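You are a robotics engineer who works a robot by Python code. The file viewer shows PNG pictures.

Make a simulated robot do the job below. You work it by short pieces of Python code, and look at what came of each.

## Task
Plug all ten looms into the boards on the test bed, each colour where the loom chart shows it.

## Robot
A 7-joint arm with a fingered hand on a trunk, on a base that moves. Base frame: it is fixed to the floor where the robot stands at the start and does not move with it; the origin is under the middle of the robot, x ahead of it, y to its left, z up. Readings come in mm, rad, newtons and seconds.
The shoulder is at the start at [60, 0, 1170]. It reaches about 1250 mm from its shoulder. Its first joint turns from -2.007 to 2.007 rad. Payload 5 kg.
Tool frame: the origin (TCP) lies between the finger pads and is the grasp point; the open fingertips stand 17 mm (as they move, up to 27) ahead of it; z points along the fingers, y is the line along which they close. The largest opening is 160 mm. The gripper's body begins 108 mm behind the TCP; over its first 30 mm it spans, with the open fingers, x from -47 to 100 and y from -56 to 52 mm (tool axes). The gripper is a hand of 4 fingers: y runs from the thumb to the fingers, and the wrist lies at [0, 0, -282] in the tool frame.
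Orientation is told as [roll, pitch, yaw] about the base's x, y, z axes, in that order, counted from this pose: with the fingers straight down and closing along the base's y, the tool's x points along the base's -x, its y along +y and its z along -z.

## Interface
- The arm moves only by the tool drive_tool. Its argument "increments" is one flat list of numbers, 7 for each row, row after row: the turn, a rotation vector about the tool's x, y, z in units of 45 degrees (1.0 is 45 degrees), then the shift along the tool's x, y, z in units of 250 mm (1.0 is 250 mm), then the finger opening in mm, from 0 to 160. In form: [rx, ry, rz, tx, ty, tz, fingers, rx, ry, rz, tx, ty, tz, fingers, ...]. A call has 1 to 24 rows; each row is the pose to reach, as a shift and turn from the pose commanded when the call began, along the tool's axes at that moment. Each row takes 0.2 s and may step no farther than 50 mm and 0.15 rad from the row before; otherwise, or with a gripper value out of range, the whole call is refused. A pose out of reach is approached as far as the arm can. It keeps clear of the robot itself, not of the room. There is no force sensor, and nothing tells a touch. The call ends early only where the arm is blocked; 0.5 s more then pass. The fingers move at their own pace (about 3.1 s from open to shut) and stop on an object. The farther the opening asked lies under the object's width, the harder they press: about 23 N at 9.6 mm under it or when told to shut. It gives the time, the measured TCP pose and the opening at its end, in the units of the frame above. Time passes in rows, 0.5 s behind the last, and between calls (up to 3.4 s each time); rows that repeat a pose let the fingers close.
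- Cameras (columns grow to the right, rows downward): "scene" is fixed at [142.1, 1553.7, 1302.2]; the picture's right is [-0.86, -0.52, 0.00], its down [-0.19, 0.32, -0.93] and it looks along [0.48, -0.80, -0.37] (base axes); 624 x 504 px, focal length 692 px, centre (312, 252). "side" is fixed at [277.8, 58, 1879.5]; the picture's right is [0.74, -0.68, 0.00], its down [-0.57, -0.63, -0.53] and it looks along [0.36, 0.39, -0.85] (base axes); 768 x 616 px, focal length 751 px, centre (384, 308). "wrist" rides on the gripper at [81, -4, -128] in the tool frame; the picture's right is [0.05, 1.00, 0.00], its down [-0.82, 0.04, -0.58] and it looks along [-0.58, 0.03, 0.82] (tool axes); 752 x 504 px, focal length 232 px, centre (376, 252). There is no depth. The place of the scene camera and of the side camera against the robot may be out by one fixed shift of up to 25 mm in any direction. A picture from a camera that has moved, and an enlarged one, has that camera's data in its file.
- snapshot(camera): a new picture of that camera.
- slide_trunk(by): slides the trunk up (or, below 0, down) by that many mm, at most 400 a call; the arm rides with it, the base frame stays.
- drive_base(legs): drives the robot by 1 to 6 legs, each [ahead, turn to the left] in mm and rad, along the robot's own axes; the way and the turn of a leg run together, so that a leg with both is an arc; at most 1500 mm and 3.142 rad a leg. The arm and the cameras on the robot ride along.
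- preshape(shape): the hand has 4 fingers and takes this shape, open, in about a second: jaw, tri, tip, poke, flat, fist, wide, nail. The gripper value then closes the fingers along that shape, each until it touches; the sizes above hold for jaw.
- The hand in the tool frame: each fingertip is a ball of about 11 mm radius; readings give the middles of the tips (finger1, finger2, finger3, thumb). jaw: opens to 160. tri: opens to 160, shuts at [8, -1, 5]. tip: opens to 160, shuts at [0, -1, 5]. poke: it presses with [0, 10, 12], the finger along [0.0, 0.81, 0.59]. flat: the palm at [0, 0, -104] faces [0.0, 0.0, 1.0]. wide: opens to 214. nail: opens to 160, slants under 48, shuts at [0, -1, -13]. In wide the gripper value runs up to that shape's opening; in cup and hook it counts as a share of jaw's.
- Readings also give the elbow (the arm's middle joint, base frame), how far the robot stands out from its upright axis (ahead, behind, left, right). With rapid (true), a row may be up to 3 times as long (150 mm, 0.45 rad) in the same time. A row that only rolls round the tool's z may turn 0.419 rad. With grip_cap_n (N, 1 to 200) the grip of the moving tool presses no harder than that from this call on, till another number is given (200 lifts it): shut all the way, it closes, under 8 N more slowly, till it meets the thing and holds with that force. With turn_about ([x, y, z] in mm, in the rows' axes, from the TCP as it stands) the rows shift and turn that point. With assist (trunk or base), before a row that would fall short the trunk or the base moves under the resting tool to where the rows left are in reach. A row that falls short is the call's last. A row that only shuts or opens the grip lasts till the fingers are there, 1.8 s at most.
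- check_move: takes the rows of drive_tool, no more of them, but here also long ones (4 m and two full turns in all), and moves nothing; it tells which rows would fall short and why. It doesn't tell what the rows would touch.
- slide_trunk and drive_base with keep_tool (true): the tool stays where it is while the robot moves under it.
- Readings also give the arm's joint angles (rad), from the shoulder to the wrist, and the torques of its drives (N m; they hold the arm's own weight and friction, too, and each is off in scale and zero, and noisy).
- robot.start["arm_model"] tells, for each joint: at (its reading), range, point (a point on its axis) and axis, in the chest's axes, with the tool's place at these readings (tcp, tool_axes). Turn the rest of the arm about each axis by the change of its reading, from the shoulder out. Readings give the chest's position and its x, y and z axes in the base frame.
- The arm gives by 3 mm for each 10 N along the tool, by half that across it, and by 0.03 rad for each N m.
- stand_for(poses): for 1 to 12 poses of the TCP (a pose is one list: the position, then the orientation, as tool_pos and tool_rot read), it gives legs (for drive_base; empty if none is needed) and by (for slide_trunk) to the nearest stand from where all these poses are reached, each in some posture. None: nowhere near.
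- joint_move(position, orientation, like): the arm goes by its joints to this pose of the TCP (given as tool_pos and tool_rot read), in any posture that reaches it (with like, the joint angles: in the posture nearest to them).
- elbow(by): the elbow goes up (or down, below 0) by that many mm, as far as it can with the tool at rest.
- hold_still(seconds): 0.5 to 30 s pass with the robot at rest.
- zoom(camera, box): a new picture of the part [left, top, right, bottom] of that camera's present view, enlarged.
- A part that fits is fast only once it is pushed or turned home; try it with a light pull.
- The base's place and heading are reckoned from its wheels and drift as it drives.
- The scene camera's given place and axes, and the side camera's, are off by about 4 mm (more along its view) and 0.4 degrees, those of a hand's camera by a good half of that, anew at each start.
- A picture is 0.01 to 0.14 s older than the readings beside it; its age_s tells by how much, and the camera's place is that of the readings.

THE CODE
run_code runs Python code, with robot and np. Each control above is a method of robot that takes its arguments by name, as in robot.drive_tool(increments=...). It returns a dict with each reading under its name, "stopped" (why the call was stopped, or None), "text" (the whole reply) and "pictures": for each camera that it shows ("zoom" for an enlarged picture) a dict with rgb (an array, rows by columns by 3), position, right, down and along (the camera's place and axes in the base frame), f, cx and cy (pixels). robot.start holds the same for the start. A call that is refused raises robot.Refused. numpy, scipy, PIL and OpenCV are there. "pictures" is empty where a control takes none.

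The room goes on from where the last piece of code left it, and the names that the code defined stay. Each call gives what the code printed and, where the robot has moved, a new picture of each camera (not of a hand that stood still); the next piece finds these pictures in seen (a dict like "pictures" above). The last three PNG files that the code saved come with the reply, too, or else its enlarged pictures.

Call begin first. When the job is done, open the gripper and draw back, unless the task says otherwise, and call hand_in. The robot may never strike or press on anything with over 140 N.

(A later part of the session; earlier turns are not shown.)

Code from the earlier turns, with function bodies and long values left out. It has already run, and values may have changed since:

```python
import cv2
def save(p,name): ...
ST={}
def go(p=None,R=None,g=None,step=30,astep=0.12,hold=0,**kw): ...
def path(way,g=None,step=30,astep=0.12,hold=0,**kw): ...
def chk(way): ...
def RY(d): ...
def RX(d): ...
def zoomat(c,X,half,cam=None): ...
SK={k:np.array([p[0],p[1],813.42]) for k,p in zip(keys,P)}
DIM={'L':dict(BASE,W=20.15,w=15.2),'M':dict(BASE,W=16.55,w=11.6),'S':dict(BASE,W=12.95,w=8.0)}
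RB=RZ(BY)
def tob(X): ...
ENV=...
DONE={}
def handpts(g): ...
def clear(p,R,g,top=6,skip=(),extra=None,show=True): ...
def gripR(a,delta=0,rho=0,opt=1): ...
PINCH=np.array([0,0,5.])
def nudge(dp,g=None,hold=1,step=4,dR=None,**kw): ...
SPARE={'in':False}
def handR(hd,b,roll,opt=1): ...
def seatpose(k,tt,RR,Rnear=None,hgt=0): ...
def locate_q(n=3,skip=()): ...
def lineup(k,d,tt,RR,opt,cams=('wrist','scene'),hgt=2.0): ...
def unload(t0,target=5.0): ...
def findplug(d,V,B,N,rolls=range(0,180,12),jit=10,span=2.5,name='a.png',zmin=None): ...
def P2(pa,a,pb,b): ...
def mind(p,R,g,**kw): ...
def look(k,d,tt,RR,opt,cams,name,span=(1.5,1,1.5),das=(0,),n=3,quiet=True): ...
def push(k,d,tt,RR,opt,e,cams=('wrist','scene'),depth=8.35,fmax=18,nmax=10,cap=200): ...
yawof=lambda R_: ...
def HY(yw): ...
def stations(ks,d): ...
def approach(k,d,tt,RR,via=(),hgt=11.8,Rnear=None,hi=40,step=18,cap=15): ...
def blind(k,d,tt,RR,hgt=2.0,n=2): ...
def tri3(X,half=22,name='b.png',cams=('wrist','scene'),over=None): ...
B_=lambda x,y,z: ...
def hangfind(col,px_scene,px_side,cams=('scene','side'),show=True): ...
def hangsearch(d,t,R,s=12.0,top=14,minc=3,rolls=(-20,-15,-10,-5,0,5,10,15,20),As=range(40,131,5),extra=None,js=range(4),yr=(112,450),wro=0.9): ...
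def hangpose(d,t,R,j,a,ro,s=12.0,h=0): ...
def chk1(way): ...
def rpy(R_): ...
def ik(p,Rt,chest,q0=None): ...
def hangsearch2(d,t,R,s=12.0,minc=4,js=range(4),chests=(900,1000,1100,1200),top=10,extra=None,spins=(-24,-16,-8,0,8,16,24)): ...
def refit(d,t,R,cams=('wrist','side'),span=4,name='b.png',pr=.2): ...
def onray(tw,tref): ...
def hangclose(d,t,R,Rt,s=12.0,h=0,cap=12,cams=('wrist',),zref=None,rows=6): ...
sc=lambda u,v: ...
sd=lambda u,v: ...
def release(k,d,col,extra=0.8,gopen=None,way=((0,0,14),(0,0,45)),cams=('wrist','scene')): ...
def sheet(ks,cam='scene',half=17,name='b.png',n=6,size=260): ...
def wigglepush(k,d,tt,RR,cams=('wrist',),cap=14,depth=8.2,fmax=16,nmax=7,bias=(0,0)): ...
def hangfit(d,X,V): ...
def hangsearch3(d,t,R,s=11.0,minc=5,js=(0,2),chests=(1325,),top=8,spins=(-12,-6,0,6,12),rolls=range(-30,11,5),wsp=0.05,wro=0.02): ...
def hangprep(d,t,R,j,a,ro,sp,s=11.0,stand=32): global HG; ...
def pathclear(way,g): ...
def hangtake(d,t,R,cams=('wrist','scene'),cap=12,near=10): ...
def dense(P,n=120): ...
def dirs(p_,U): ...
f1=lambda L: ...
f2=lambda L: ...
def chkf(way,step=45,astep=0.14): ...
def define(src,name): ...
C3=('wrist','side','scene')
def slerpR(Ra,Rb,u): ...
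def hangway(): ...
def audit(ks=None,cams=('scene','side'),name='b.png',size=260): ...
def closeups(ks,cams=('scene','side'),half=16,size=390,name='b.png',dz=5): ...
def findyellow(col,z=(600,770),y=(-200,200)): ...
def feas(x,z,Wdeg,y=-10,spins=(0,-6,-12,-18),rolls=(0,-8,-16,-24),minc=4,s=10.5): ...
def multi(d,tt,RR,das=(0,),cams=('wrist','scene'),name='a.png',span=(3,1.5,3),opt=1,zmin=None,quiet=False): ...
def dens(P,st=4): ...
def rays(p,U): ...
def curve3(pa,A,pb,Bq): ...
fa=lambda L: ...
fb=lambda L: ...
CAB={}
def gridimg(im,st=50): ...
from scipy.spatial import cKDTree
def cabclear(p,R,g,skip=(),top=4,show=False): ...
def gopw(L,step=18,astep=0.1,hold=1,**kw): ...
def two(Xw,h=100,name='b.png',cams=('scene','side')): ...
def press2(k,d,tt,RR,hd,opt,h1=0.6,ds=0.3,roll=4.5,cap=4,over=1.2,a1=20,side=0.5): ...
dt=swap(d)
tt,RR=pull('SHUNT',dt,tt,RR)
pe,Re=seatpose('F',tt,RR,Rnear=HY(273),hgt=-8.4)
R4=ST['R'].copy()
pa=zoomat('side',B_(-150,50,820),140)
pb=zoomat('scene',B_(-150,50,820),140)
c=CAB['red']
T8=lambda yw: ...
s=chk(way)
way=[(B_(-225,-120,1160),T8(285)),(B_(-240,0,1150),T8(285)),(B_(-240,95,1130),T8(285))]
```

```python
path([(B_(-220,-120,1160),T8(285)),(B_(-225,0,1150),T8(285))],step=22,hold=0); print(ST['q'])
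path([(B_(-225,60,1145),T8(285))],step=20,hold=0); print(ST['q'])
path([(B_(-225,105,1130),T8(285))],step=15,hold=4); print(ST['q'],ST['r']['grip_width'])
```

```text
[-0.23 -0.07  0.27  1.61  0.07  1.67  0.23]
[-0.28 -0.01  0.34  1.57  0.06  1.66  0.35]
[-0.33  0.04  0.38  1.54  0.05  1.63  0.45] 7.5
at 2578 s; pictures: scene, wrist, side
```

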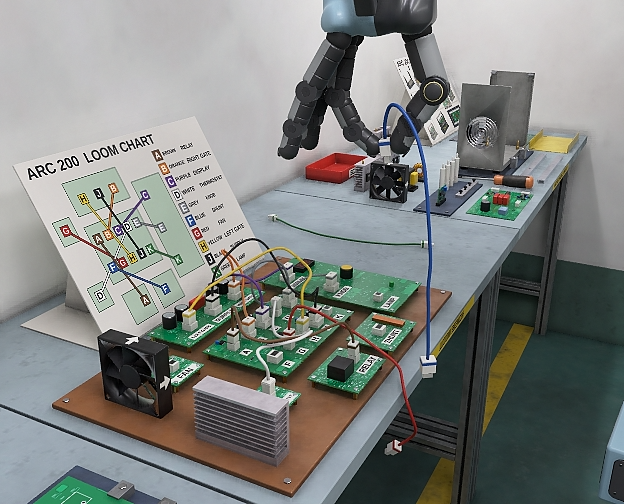

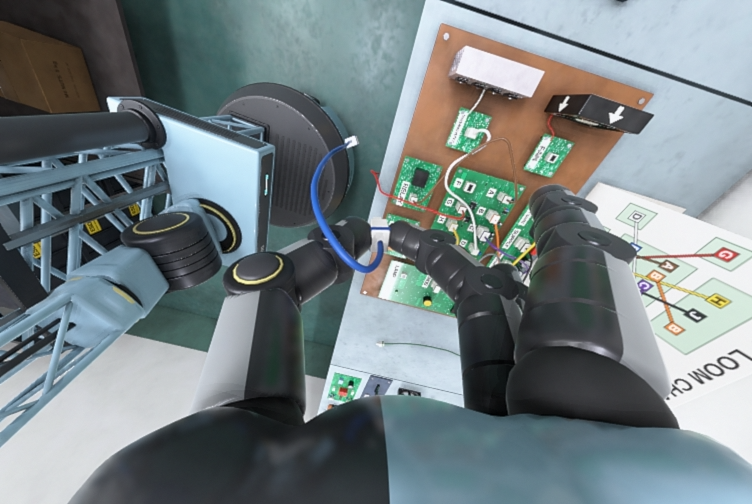

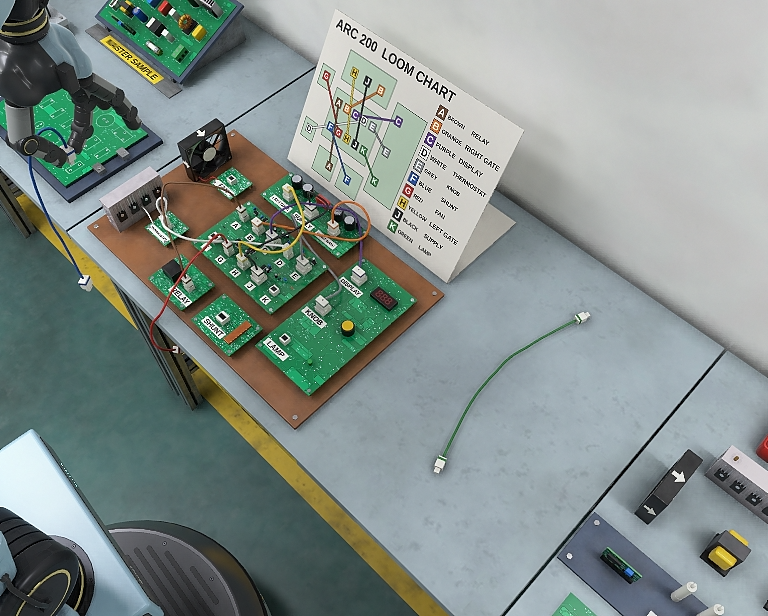

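```python
def cabparts(p,R,g,lim=12):
    P,r,N=handpts(g); Pw=p+P@R.T; out=[]
    for k,c in CAB.items():
        dd_,ii=cKDTree(c[:,:3]).query(Pw); dd_=dd_-r-1.7
        for nm in set(N[dd_<lim]):
            j=np.where(N==nm)[0]; j=j[dd_[j].argmin()]; out.append((round(float(dd_[j]),1),k,str(nm),tuple(int(v) for v in tob(c[ii[j],:3]))))
    return sorted(out)
way=[(B_(-225,105,1060),T8(285)),(B_(-220,105,995),T8(283)),(B_(-170,98,955),HY(278)),(B_(-110,88,935),Re),(pe+[0,0,100],Re)]; s=chk(way); assert s.startswith('every'),s
path(way,step=18,hold=2); print(ST['q'],ST['r']['grip_width']); locate_q()
tt,RR=multi(dt,tt,RR,das=(-6,0,6),cams=('wrist','scene'),name='a.png',span=(2,1.5,2),opt=1)
pe,Re=seatpose('F',tt,RR,Rnear=HY(273),hgt=-8.4)
for up in (70,50,30,10,0): print(up,cabparts(pe+[0,0,up],Re,8))
```

```text
[-0.33  0.26  0.27  1.74 -0.11  1.1   0.52] 7.4
bed [-71.04  78.04 906.09] n [-0.02 -0.01 -1.  ] [0.87, 0.85] a=89.5 pinch [-12.32   0.04  -1.06] y [-0.08  1.   -0.02] g 7.4
70 []
50 []
30 [(5.0, 'white', 'tj', (-110, 74, 852)), (5.6, 'white', 'tmid', (-110, 74, 852)), (6.1, 'white', 'ttip', (-104, 70, 848)), (10.4, 'white', 'tnail', (-88, 61, 836))]
10 [(-6.6, 'white', 'tmid', (-114, 77, 856)), (-5.0, 'white', 'tj', (-102, 68, 846)), (-2.2, 'white', 'tprox', (-124, 88, 865)), (-1.1, 'white', 'ttip', (-102, 68, 846)), (1.2, 'brown', 'tprox', (-139, 86, 869)), (5.2, 'brown', 'tmid', (-139, 86, 869)), (7.8, 'brown', 'fprox', (-10, 95, 874)), (8.8, 'brown', 'fmid', (-9, 93, 872)), (9.1, 'brown', 'spp30', (-18, 106, 880))]
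0 [(-12.8, 'white', 'tmid', (-116, 78, 857)), (-9.9, 'white', 'tprox', (-121, 84, 862)), (-1.9, 'white', 'tj', (-97, 66, 843)), (-1.3, 'brown', 'tprox', (-139, 86, 869)), (1.8, 'white', 'ttip', (-99, 67, 844)), (2.7, 'brown', 'tmid', (-139, 86, 869)), (3.2, 'brown', 'spp30', (-18, 106, 880)), (4.5, 'brown', 'fprox', (-8, 91, 871)), (6.5, 'brown', 'fmid', (-8, 91, 871)), (10.0, 'brown', 'sp30', (-13, 99, 876))]
at 2585 s; pictures: scene, wrist, side, a.png
```

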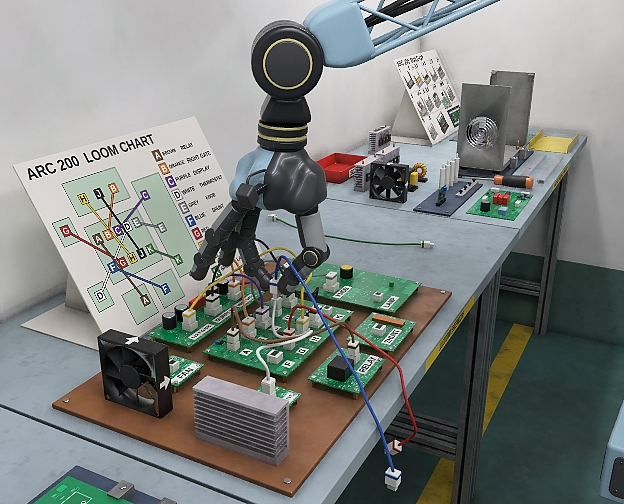

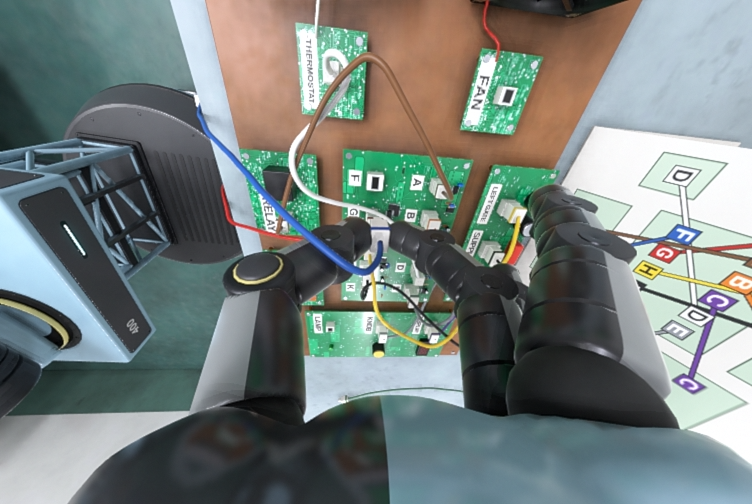

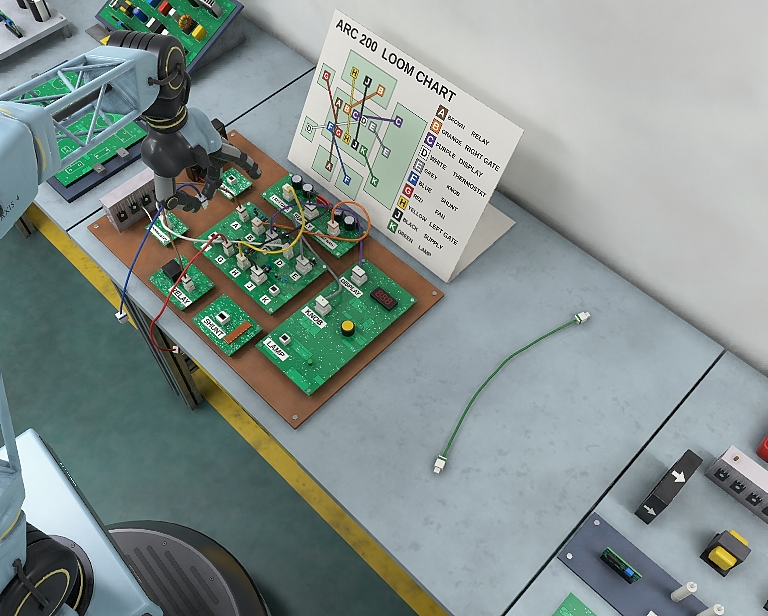

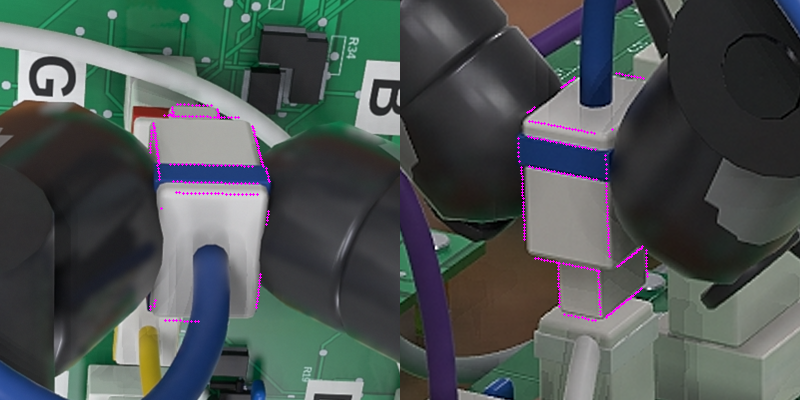

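```python
approach('F',dt,tt,RR,Rnear=Re,hgt=13,hi=25,step=10,cap=15)
tt,RR,e,rv=look('F',dt,tt,RR,1,('wrist','scene'),'a.png',span=(2.5,1.5,2.5),das=(-4,0,4))
save(np.hstack([cv2.resize(zoomat(c_,SK['F']+[0,0,25],70)['rgb'],(520,420)) for c_ in C3]),'b.png')
```

```text
seat clear [(7.6, 'mainb', 'tnail'), (10.0, 'mainb', 'fnail'), (10.4, 'mainb', 'ttip'), (11.0, 'pB', 'sp-30')]
nose [-1.34 -0.71  4.93] turn [0.1 0.3 0.3] [0.78, 0.78] a 90 s 11.9 h -0.8 g 7.4 fix 1
at 2588 s; pictures: scene, wrist, side, a.png, b.png
```

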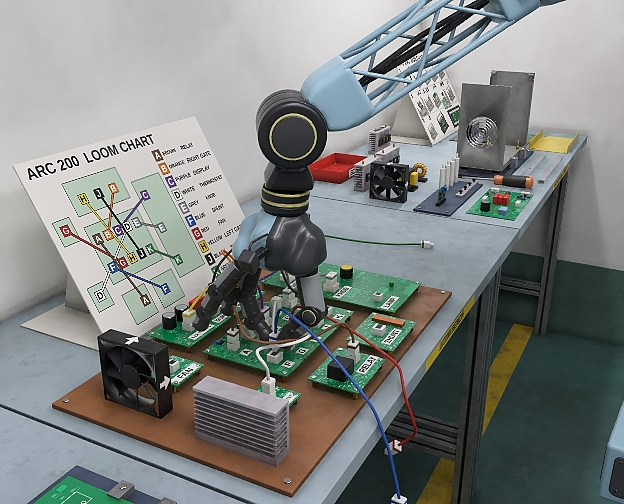

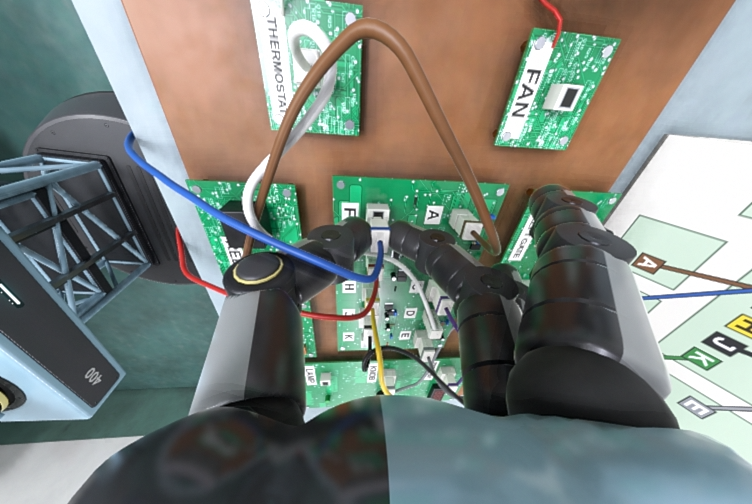

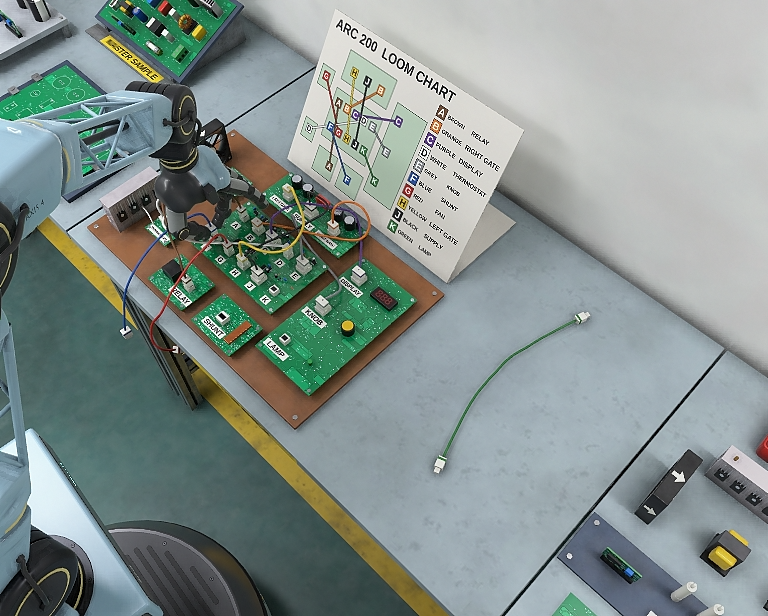

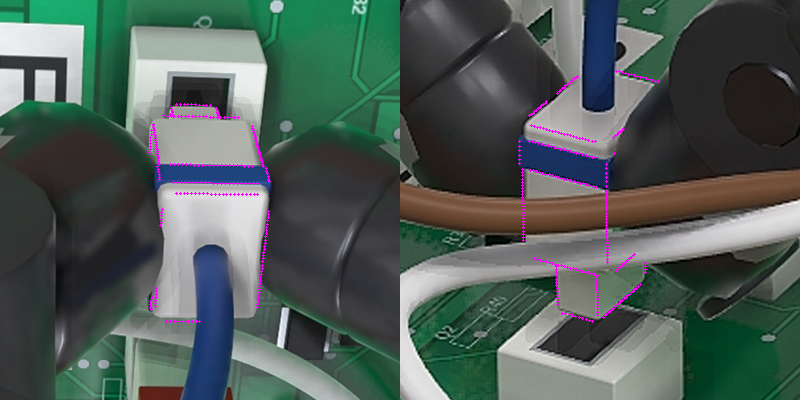

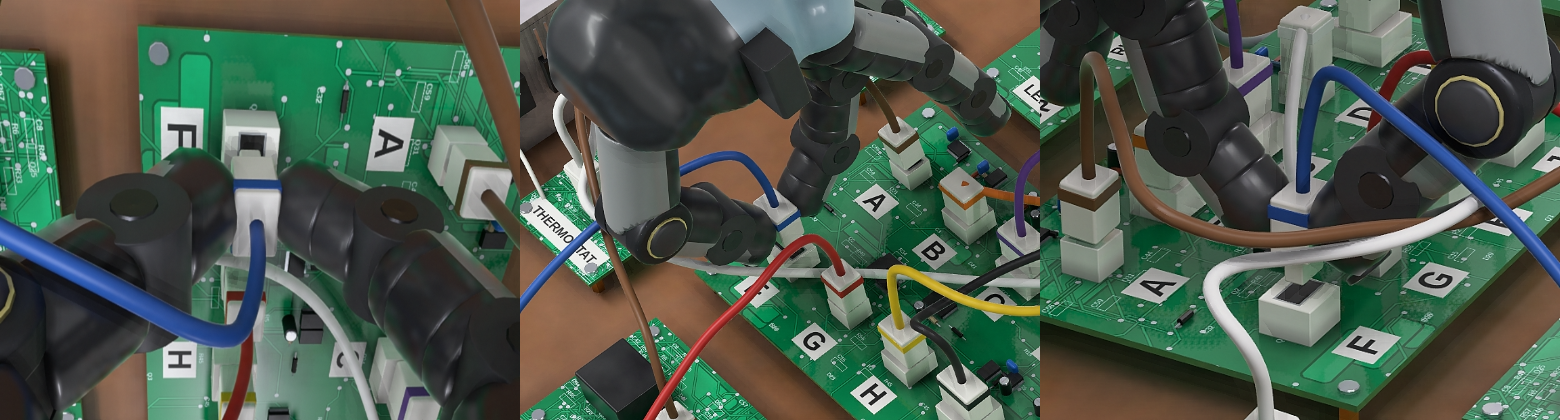

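```python
tt,RR,e=lineup('F',dt,tt,RR,1,cams=C3)
assert np.abs(e[:2]).max()<0.6
tt,RR,e=push('F',dt,tt,RR,1,e,cams=C3,cap=20,fmax=15)
```

```text
nose [-1.28 -0.86  5.04] turn [-0.1  0.4  0.7] [0.81, 0.89, 0.75] a 89 s 12.1 h -0.9 g 7.4 fix 1
nose [-0.19 -0.04  2.89] turn [0.1 0.  0.7] [0.85, 0.75, 0.74] a 90 s 11.8 h -0.8 g 7.4 fix 1
nose [-0.19  0.02  0.39] turn [-0.   0.1  0.8] [0.79, 0.83, 0.67] a 89 s 12.3 h -1.0 g 7.4 fix 1
    F [ 0. -0. -0.] cmd 3.0
nose [ 0.13 -0.2  -1.6 ] turn [ 0.9 -0.5  0.8] [0.84, 0.78, 0.56] a 90 s 11.6 h -0.7 g 7.5 fix 1
    F [-0.  1.  3.] cmd 5.2
nose [ 0.08 -0.22 -2.12] turn [-0.2 -0.4  1. ] [0.88, 0.8, 0.58] a 89 s 11.4 h -0.8 g 7.5 fix 1
    F [-0. -0.  5.] cmd 7.4
nose [ 0.1  -0.22 -3.64] turn [-0.1 -1.6  1.1] [0.9, 0.73, 0.68] a 89 s 11.2 h -0.9 g 8.0 fix 1
    F [1. 0. 9.] cmd 10.4
nose [ 0.19 -0.01 -6.43] turn [-0.4 -1.   1.2] [0.78, 0.86, 0.68] a 89 s 10.8 h -0.7 g 8.5 fix 1
    F [-0.  0.  8.] cmd 13.4
nose [ 0.2  -0.04 -8.14] turn [ 0.1 -0.8  1.1] [0.98, 0.73, 0.6] a 89 s 10.6 h -0.7 g 8.7 fix 1
    F [-1.  1. 10.] cmd 16.4
nose [ 0.24 -0.03 -8.45] turn [-0.6 -0.1  1. ] [0.95, 0.83, 0.65] a 89 s 9.3 h -0.9 g 10.5 fix 1
    F [-1. -1. 16.] cmd 19.4
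at 2596 s; pictures: scene, wrist, side, a.png, b.png
```

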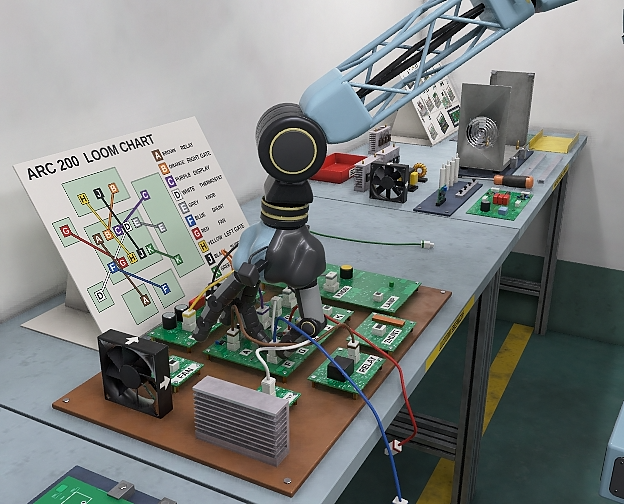

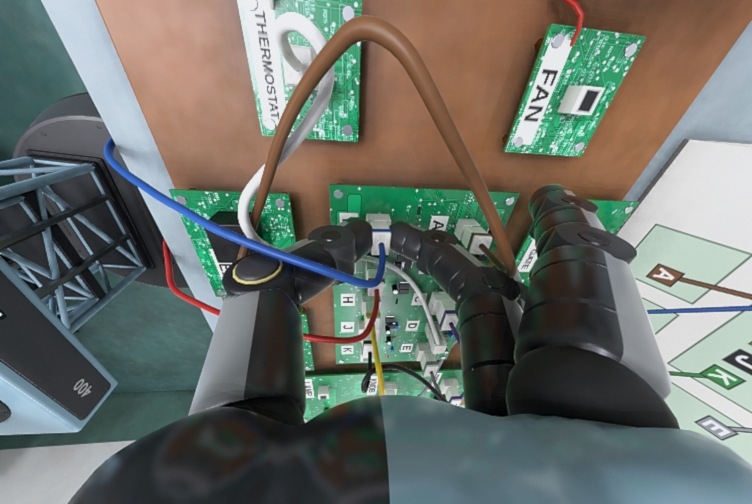

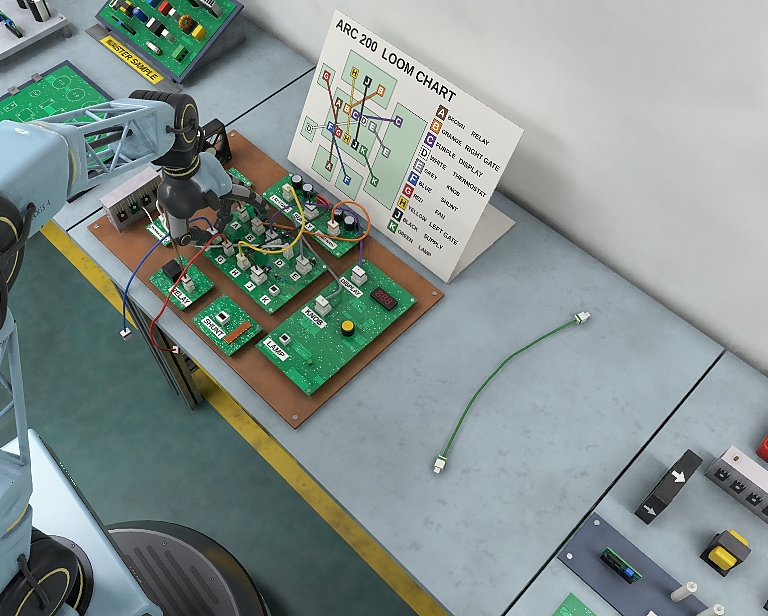

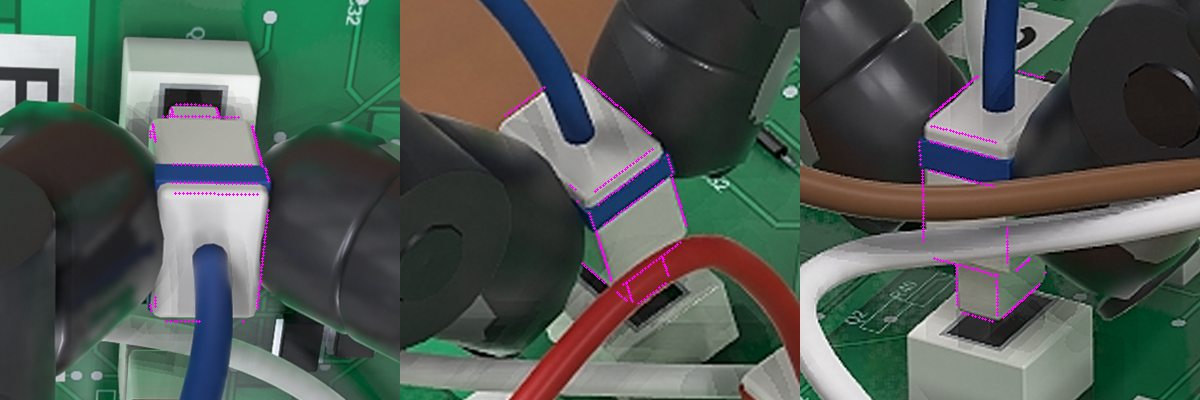

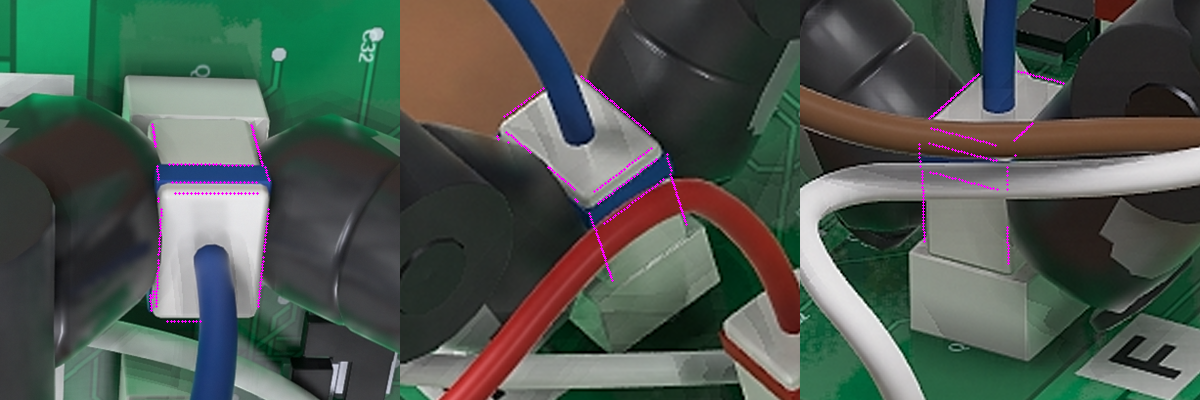

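```python
print('unload',unload(ST['t0'],target=3).round(0))
nudge([0,0,0],g=dt['W']+6,hold=3,grip_cap_n=200); SPARE['in']=False; DONE['F']='blue'; P0=ST['p'].copy(); Rr=ST['R']
path([(P0+RB@[0,-2,12.],Rr),(P0+RB@[0,-8,26.],Rr)],step=4,hold=1)
save(np.hstack([cv2.resize(zoomat(c_,SK['F']+[0,0,45],100)['rgb'],(780,630)) for c_ in ('scene','side')]),'b.png')
```

```text
unload [ 0. -1.  5.]
at 2601 s; pictures: scene, wrist, side, b.png
```

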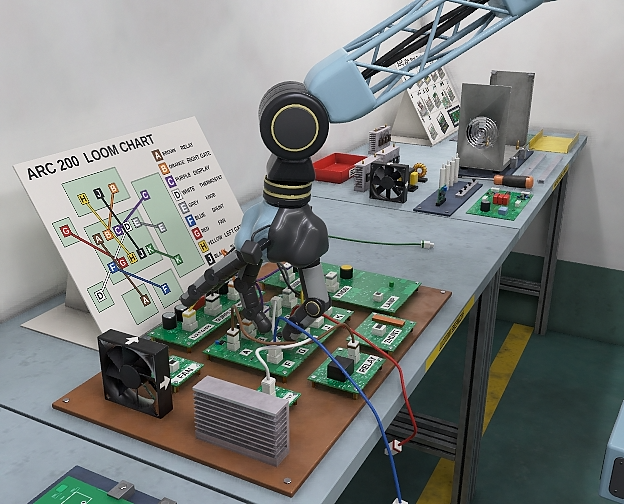

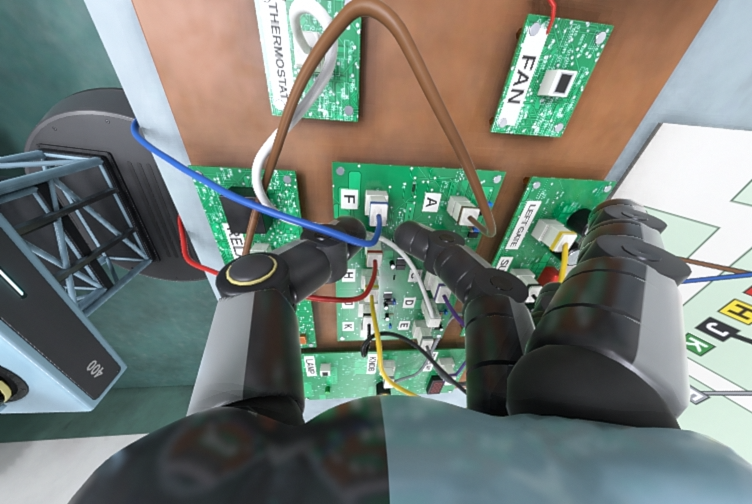

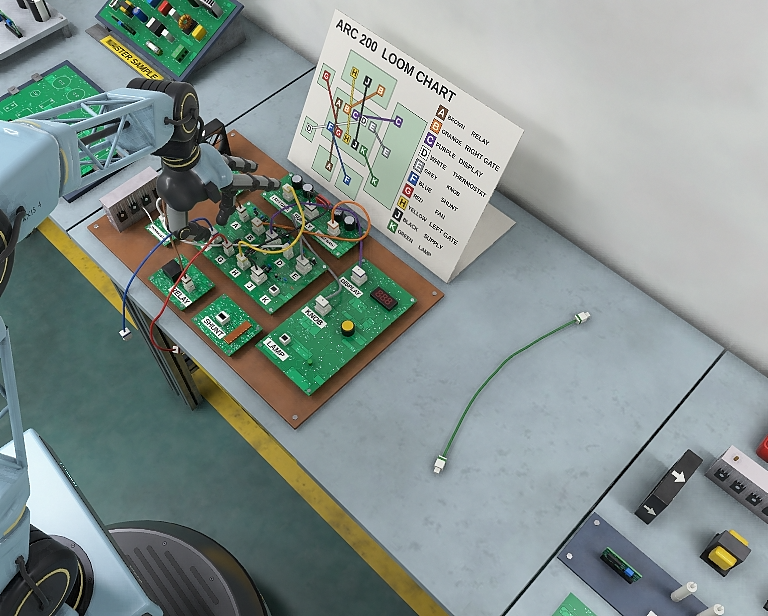

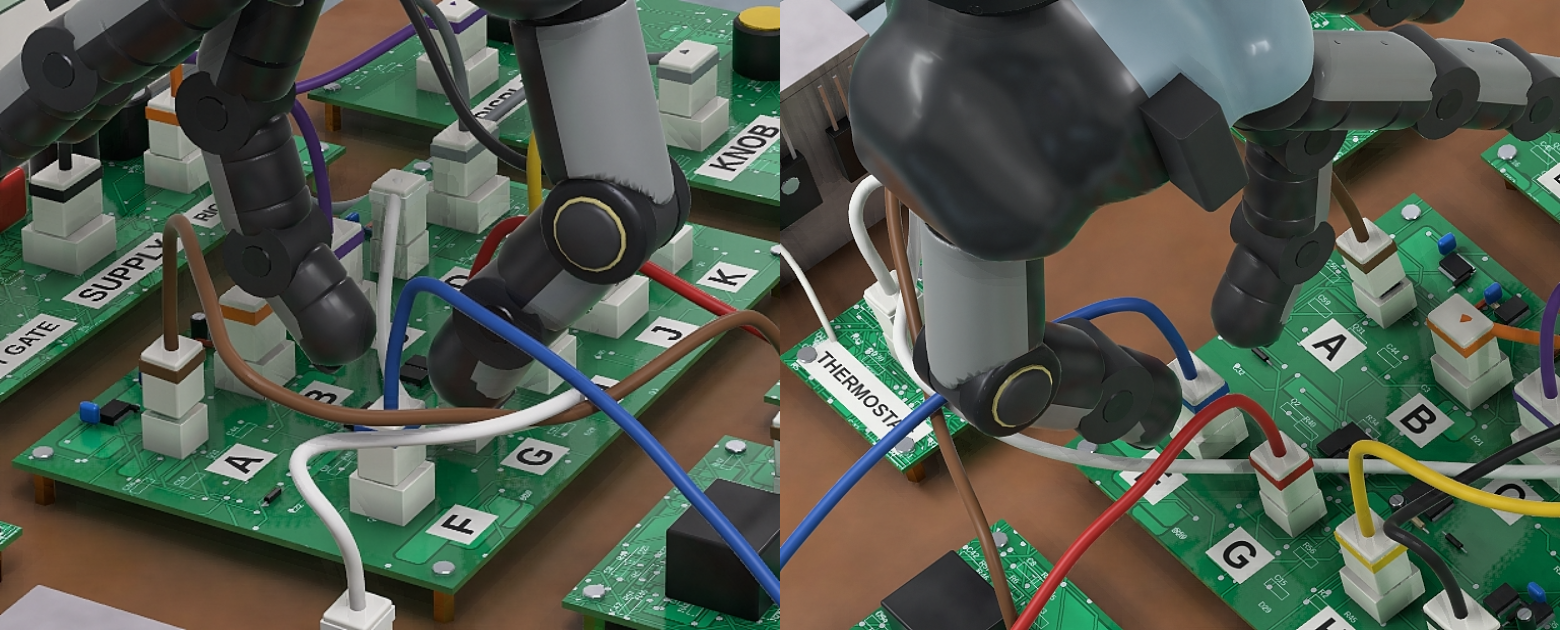

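```python
path([(P0+RB@[0,-13,45.],Rr),(P0+RB@[0,-14,80.],Rr)],step=7,hold=0)
go(B_(-60,20,990),HY(270),step=20); go(B_(-100,-230,990),HY(230),step=30,hold=1); print(ST['q'])
AU=audit(['F','G','A','RELAY','THERMO','D','B','LGATE','H'],cams=('scene','side'))
pa=zoomat('side',B_(-130,80,810),200); pb=zoomat('scene',B_(-130,80,810),200)
save(np.hstack([gridimg(pa['rgb']),np.vstack([gridimg(pb['rgb']),np.zeros((112,624,3),np.uint8)])]),'a.png')
```

```text
[-0.05  0.04 -0.    1.85 -0.03  1.22  0.73]
F        blue    [-0.11  0.01 -0.14] [ 0.1 -0.1  1. ] [0.47, 0.77]
G        red     [ 0.06  0.03 -0.27] [ 0.1 -0.8  0.2] [0.97, 0.91]
A        brown   [-0.15 -0.05  1.33] [-4.5 -3.2 -1.5] [0.91, 0.27]
RELAY    brown   [-0.16  0.02 -0.96] [-0.8  3.8  1.1] [0.71, 0.51]
THERMO   white   [-0.41  0.6   0.73] [-0.4 -0.5  0.5] [0.47, 0.53]
D        white   [ 0.03 -0.03 -0.31] [ 0.7  0.3 -0.9] [0.79, 0.03]
B        orange  [ 0.03  0.03 -0.37] [-0.3 -0.5  0. ] [0.88, 0.26]
LGATE    yellow  [ 0.24 -0.04 -0.37] [-1.1 -1.5 -1.9] [0.93, 0.16]
H        yellow  [-0.03  0.16 -0.36] [-0.3 -0.5 -0.3] [0.77, 0.79]
at 2607 s; pictures: scene, wrist, side, b.png, a.png
```

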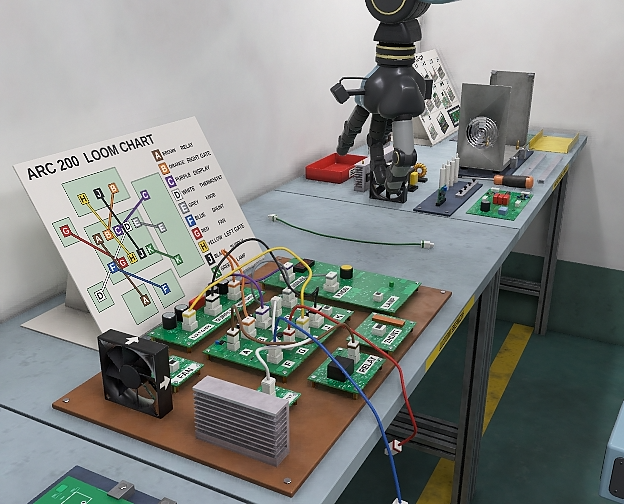

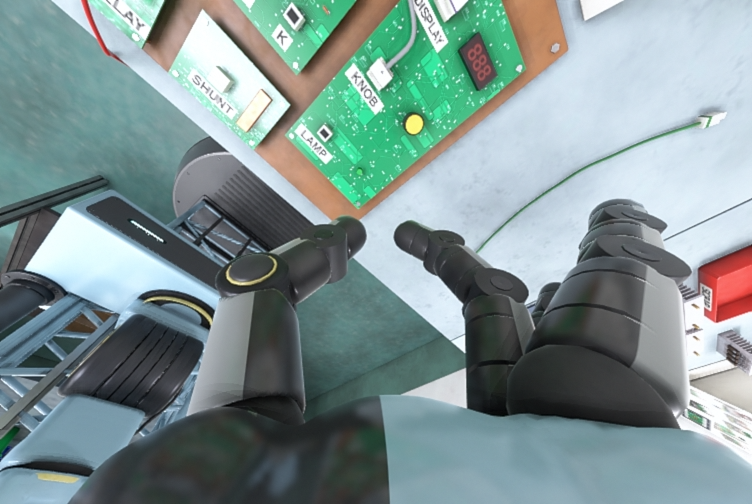

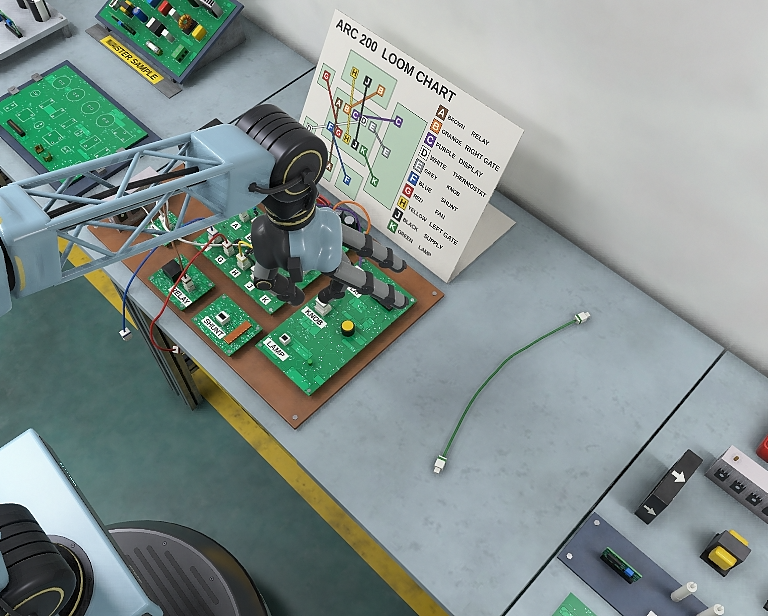

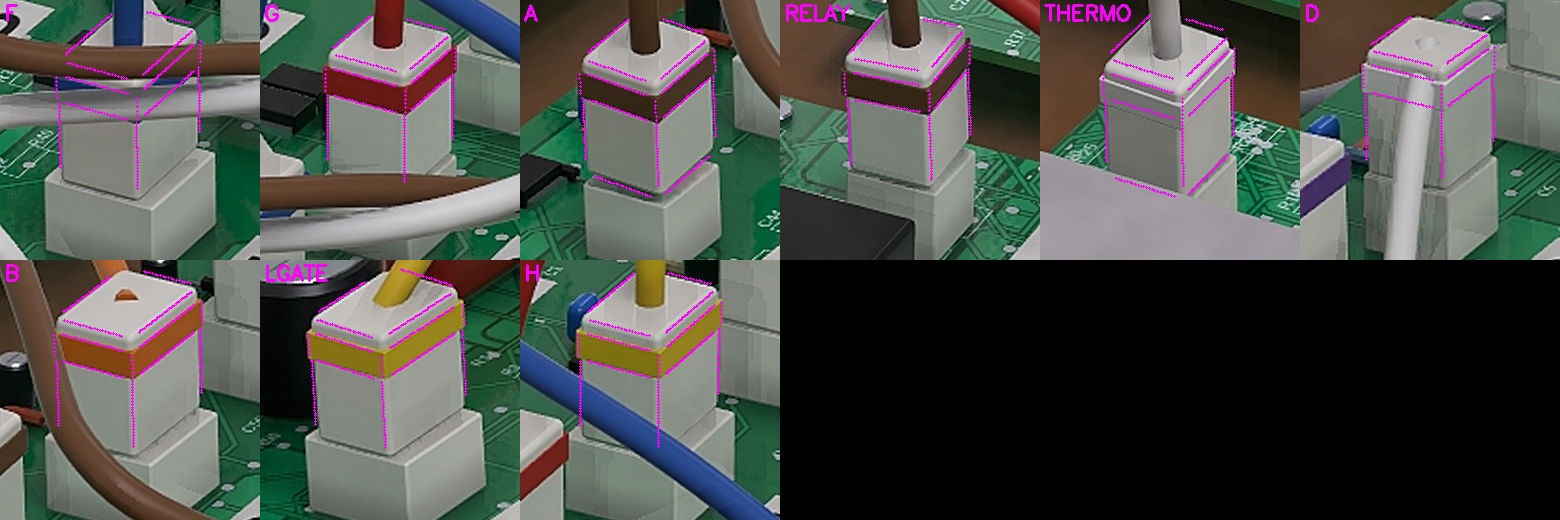

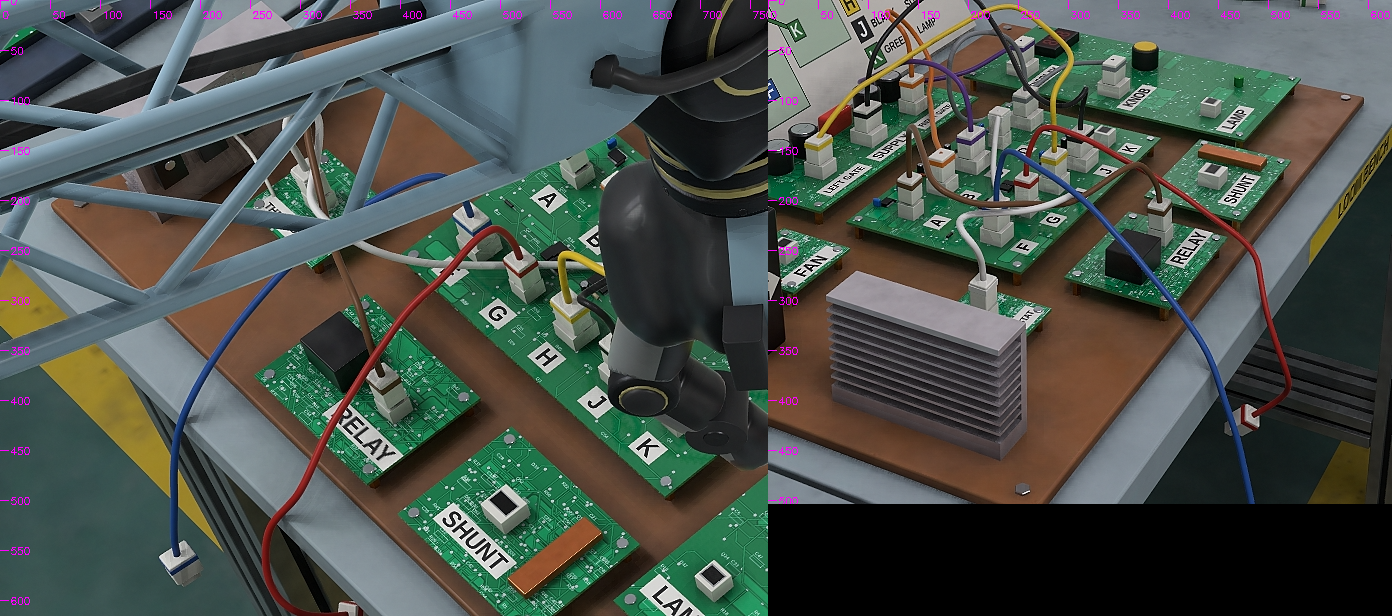

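```python
d=DIM['S']; X,V=hangfind('red',(393,447),(176,350))
```

```text
[-229.85   27.1   678.86]
at 2607 s; pictures: b.png
```

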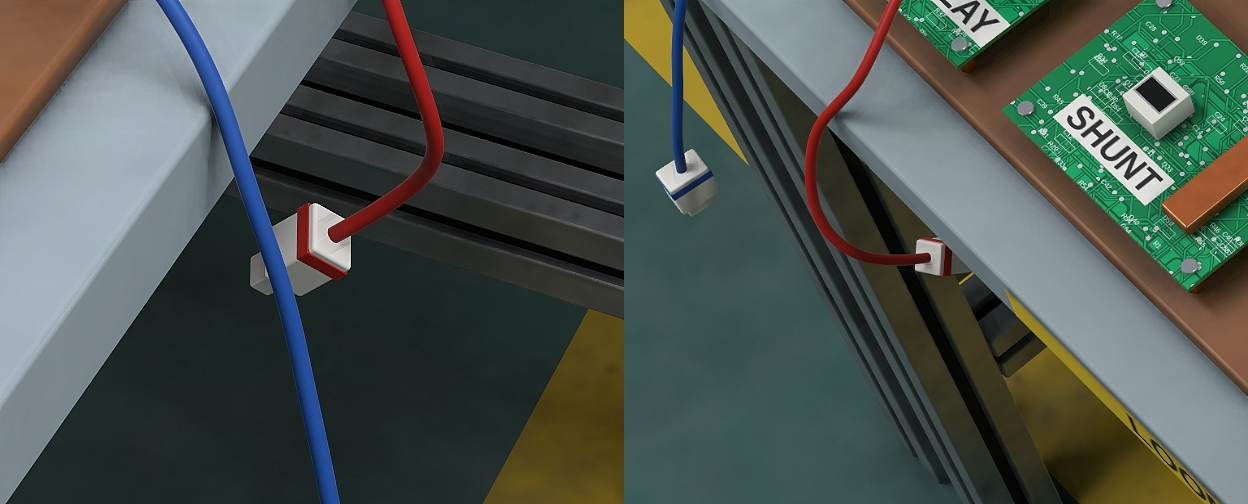

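```python
Bk=P2(V[0],(333,234),V[1],(928-624,258*616/504)) if False else P2(V[0],(333,234),V[1],((928-624)*768/624,258*616/504)); print(tob(Bk))
Bk2=P2(V[0],(400,192),V[1],((870-624)*768/624,259*616/504)); print(tob(Bk2))
n_=(Bk-Bk2)/np.linalg.norm(Bk-Bk2); n_=n_+[0,0,-0.15]; n_/=np.linalg.norm(n_); print(n_@RB)
t,R=findplug(d,V,Bk,Bk+n_*26,jit=10,span=2.4); print((RB.T@R).round(2))
print({k:v for k,v in ENV.items() if v[4]<770})
o=hangsearch3(d,t,R,js=(0,1,2,3),minc=4,top=6)
```

```text
[-234.03   24.69  683.56]
[-251.53   27.82  703.07]
[ 0.59 -0.11 -0.8 ]
bed [-221.88   24.5   670.56] heading 2 slant 46 roll -31 [0.9, 0.57]
[[ 0.69 -0.35  0.64]
 [-0.02  0.87  0.5 ]
 [-0.72 -0.36  0.59]]
{'table': (-243, 390, -1500, 1500, 740, 780.2), 'wall': (400, 500, -1500, 1500, 700, 2000)}
at 2607 s; pictures: a.png
```

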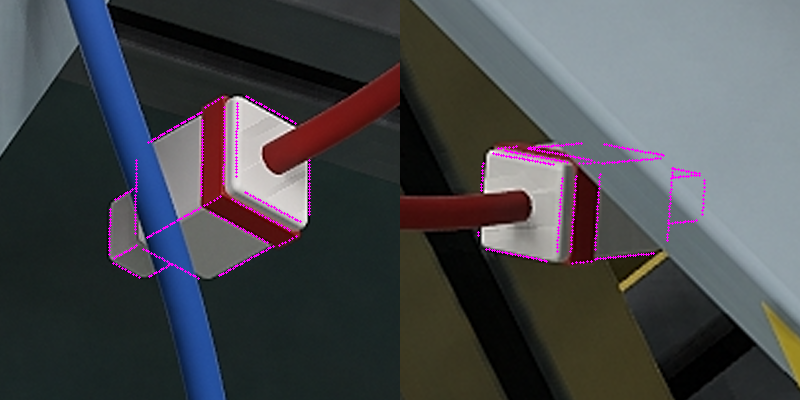

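```python
fs=lambda L:(np.array(L,float)-[624,0])*[768/624,616/504]
tail=curve3(V[0],[(333,234),(370,212),(400,192),(425,175),(434,150),(428,115),(410,60),(392,0)],V[1],fs([(928,258),(900,260),(870,259),(840,246),(818,215),(811,175),(817,125),(832,105)]))
print(np.c_[tob(tail[::2,:3]),tail[::2,3]].round(0).astype(int).tolist())
Xb,Vb=hangfind('blue',(399,499),(126,334))
CAB['blue']=np.c_[dens([B_(-68,80,831),B_(-70,84,870),B_(-100,100,885),B_(-140,110,872),B_(-200,120,830),B_(-250,125,780),Xb+[0,0,10],Xb-[0,0,14]],3)]
c=tail[:,:3]; res=[]; SPARE['in']=False
for i in (6,8,10,12):
    tg=c[i-2]-c[i+2]; tg/=np.linalg.norm(tg)
    for yw in range(130,200,10):
        for ro in (-20,-10,0,10):
            for b in range(10,55,10):
                Rt=handR(yw,b,ro,1)
                if abs(Rt[:,1]@tg)>0.35: continue
                p=c[i]-Rt@PINCH; SPARE['in']=False; m1=mind(p,Rt,16); 
                if m1[0]<5: continue
                SPARE['in']=True; m2=mind(p,Rt,2); m3=cabclear(p,Rt,16,skip=('red',))[0]
                if m2[0]<5: continue
                q,err=ik(p,Rt,1325,np.array([-0.8,1.35,-0.1,2.2,0,-0.5,2.6-np.radians(yw-156)]))
                res.append((round(np.degrees(np.arccos(-Rt[2,2]))),i,yw,b,ro,m1,m2,m3[:3],round(float(Rt[:,2]@tg),2),round(err,3),q.round(2).tolist()))
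SPARE['in']=False; res.sort(key=lambda r:r[0])
for i in (6,8,10,12):
    for r in [r for r in res if r[1]==i][:4]: print(r)
```

```text
[[-235, 25, 684, 0], [-239, 25, 689, 0], [-243, 25, 693, 0], [-247, 25, 698, 0], [-250, 26, 702, 0], [-254, 27, 707, 0], [-257, 30, 712, 0], [-258, 32, 717, 1], [-259, 34, 723, 0], [-259, 36, 728, 0], [-259, 38, 734, 0], [-257, 39, 740, 0], [-256, 40, 745, 0], [-254, 41, 751, 0], [-252, 40, 757, 0], [-249, 41, 762, 1], [-248, 43, 765, 6], [-245, 44, 766, 11]]
[-273.99  120.29  678.18]
(40, 6, 170, 40, 0, (8.4, 'table', 'tprox'), (6.2, 'table', 'sp30'), (17.4, 'blue', 'tprox'), 1.0, np.float64(0.0), [-1.29, 1.46, -0.2, 2.16, 0.77, -0.74, 2.36])
(41, 6, 170, 40, -10, (6.2, 'table', 'tmid'), (8.2, 'table', 'tmid'), (26.6, 'blue', 'tprox'), 1.0, np.float64(0.0), [-1.26, 1.5, -0.2, 2.21, 0.6, -0.93, 2.62])
(44, 6, 180, 40, -20, (6.7, 'table', 'tj'), (8.7, 'table', 'tj'), (44.3, 'blue', 'tprox'), 0.95, np.float64(0.0), [-1.14, 1.58, -0.2, 2.26, 0.34, -1.28, 2.69])
(50, 6, 170, 50, 0, (15.0, 'table', 'tj'), (8.8, 'table', 'sp30'), (16.8, 'blue', 'tprox'), 0.98, np.float64(0.0), [-1.4, 1.54, -0.2, 2.11, 1.01, -0.83, 2.3])
(40, 8, 170, 40, 0, (9.2, 'table', 'tj'), (6.6, 'table', 'sp30'), (18.3, 'blue', 'tprox'), 1.0, np.float64(0.0), [-1.3, 1.45, -0.2, 2.17, 0.78, -0.74, 2.37])
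(41, 8, 170, 40, -10, (5.5, 'table', 'tj'), (7.5, 'table', 'tj'), (27.7, 'blue', 'tprox'), 0.99, np.float64(0.0), [-1.27, 1.49, -0.2, 2.22, 0.61, -0.92, 2.62])
(50, 8, 160, 50, 0, (7.4, 'table', 'tprox'), (10.2, 'table', 'tprox'), (10.8, 'blue', 'tprox'), 0.98, np.float64(0.0), [-1.41, 1.5, -0.2, 2.06, 1.25, -0.71, 2.19])
(50, 8, 170, 50, 0, (12.7, 'table', 'tj'), (8.1, 'table', 'sp30'), (18.4, 'blue', 'tprox'), 0.98, np.float64(0.0), [-1.41, 1.53, -0.2, 2.12, 1.02, -0.82, 2.31])
(40, 10, 170, 40, 0, (7.6, 'table', 'tj'), (6.7, 'table', 'sp30'), (18.9, 'blue', 'tprox'), 0.98, np.float64(0.0), [-1.31, 1.44, -0.2, 2.18, 0.78, -0.74, 2.37])
(41, 10, 170, 40, -10, (5.1, 'table', 'tj'), (7.2, 'table', 'tj'), (28.3, 'blue', 'tprox'), 0.94, np.float64(0.0), [-1.28, 1.48, -0.2, 2.23, 0.61, -0.92, 2.63])
(50, 10, 160, 50, 0, (7.4, 'table', 'tj'), (9.1, 'table', 'tj'), (10.9, 'blue', 'tprox'), 0.97, np.float64(0.0), [-1.42, 1.5, -0.2, 2.07, 1.25, -0.7, 2.19])
(50, 10, 170, 50, 0, (11.4, 'table', 'tj'), (7.5, 'table', 'sp30'), (19.6, 'blue', 'tprox'), 0.95, np.float64(0.0), [-1.42, 1.53, -0.2, 2.13, 1.02, -0.82, 2.31])
(40, 12, 170, 40, 0, (7.0, 'table', 'tj'), (6.2, 'table', 'sp30'), (18.9, 'blue', 'tprox'), 0.94, np.float64(0.0), [-1.32, 1.43, -0.2, 2.19, 0.79, -0.73, 2.37])
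(50, 12, 160, 50, 0, (5.8, 'table', 'tj'), (8.0, 'table', 'tj'), (10.5, 'blue', 'tprox'), 0.93, np.float64(0.0), [-1.43, 1.49, -0.2, 2.08, 1.26, -0.7, 2.19])
(50, 12, 170, 50, 0, (10.7, 'table', 'tj'), (8.1, 'table', 'sp30'), (20.2, 'blue', 'tprox'), 0.9, np.float64(0.0), [-1.43, 1.52, -0.2, 2.14, 1.03, -0.81, 2.31])
(51, 12, 160, 50, 10, (9.3, 'table', 'tj'), (10.2, 'table', 'tj'), (3.5, 'blue', 'tprox'), 0.94, np.float64(0.0), [-1.42, 1.47, -0.2, 2.02, 1.5, -0.65, 1.81])
at 2607 s; pictures: b.png
```

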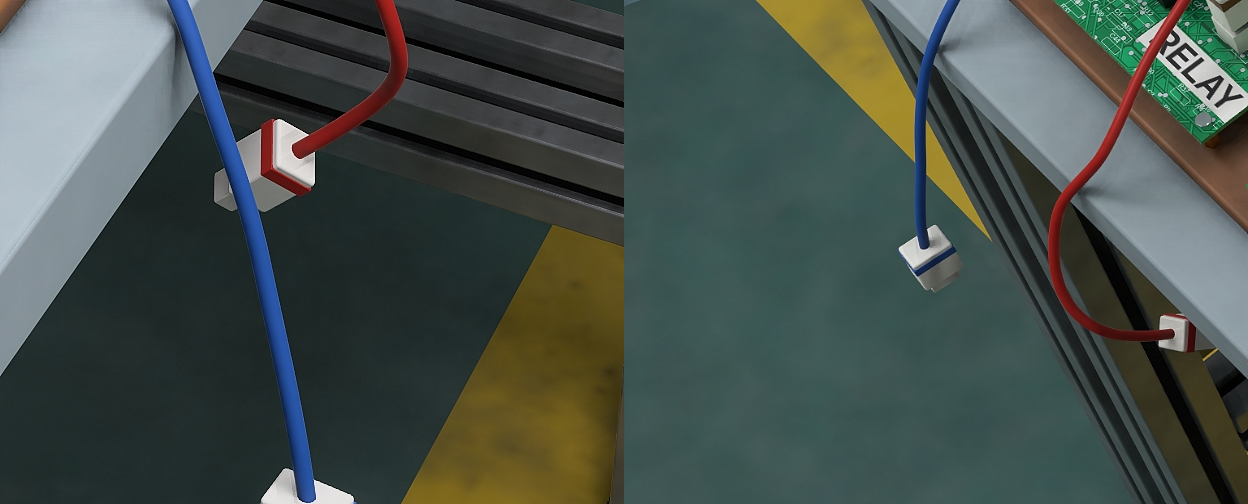

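```python
res=[]
for j in (0,2):
  for sp in range(-30,31,6):
    Rj=R@RX(90*j+sp)
    for ro in range(-25,16,5):
        for a in range(70,111,5):
            Rt=Rj@gripR(a,0,0,1)@RX(-ro-3); tilt=np.degrees(np.arccos(-Rt[2,2]))
            if tilt>60 or not 130<yawof(Rt)<230: continue
            p=t-R[:,0]*11.5-Rt@PINCH; SPARE['in']=False; m=mind(p,Rt,d['W']+12)
            if m[0]<2: continue
            SPARE['in']=True; m2=mind(p,Rt,d['W']-4)
            if m2[0]<2: continue
            res.append((abs(sp),abs(ro),j,sp,ro,a,round(tilt),round(yawof(Rt)),m,m2,p,Rt))
SPARE['in']=False; res.sort(key=lambda r:r[:2]); print(len(res))
for r in res[:25]:
    q,err=ik(r[10],r[11],1325,np.array([-1.3,1.45,-0.2,2.17,0.7,-0.8,2.4])); print(r[2:10],round(err,3),q.round(2).tolist())
```

```text
7
(2, 30, 0, 75, 59, 184, (4.7, 'table', 'sp30'), (4.8, 'table', 'sp30')) 0.0 [-1.44, 1.68, -0.2, 2.04, 1.03, -1.03, 2.24]
(2, 30, -5, 75, 59, 184, (4.8, 'table', 'sp30'), (4.8, 'table', 'sp30')) 0.0 [-1.41, 1.7, -0.2, 2.07, 0.92, -1.12, 2.32]
(2, 30, 5, 75, 59, 184, (4.7, 'table', 'sp30'), (4.8, 'table', 'sp30')) 0.0 [-1.45, 1.66, -0.2, 2.01, 1.15, -0.95, 2.14]
(2, 30, -10, 75, 59, 184, (4.8, 'table', 'sp30'), (2.6, 'table', 'spp30')) 0.0 [-1.38, 1.73, -0.2, 2.09, 0.82, -1.23, 2.38]
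(2, 30, 10, 75, 60, 184, (6.3, 'table', 'sp30'), (4.8, 'table', 'sp30')) 0.0 [-1.45, 1.65, -0.2, 1.97, 1.29, -0.88, 2.01]
(2, 30, -15, 75, 59, 184, (2.3, 'table', 'spp30'), (2.1, 'table', 'spp30')) 0.0 [-1.33, 1.75, -0.2, 2.11, 0.72, -1.35, 2.41]
(2, 30, -20, 75, 60, 184, (2.2, 'table', 'spp30'), (2.2, 'table', 'spp30')) 0.0 [-1.27, 1.78, -0.2, 2.11, 0.62, -1.47, 2.42]
at 2607 s; pictures: none, as the robot has not moved
```

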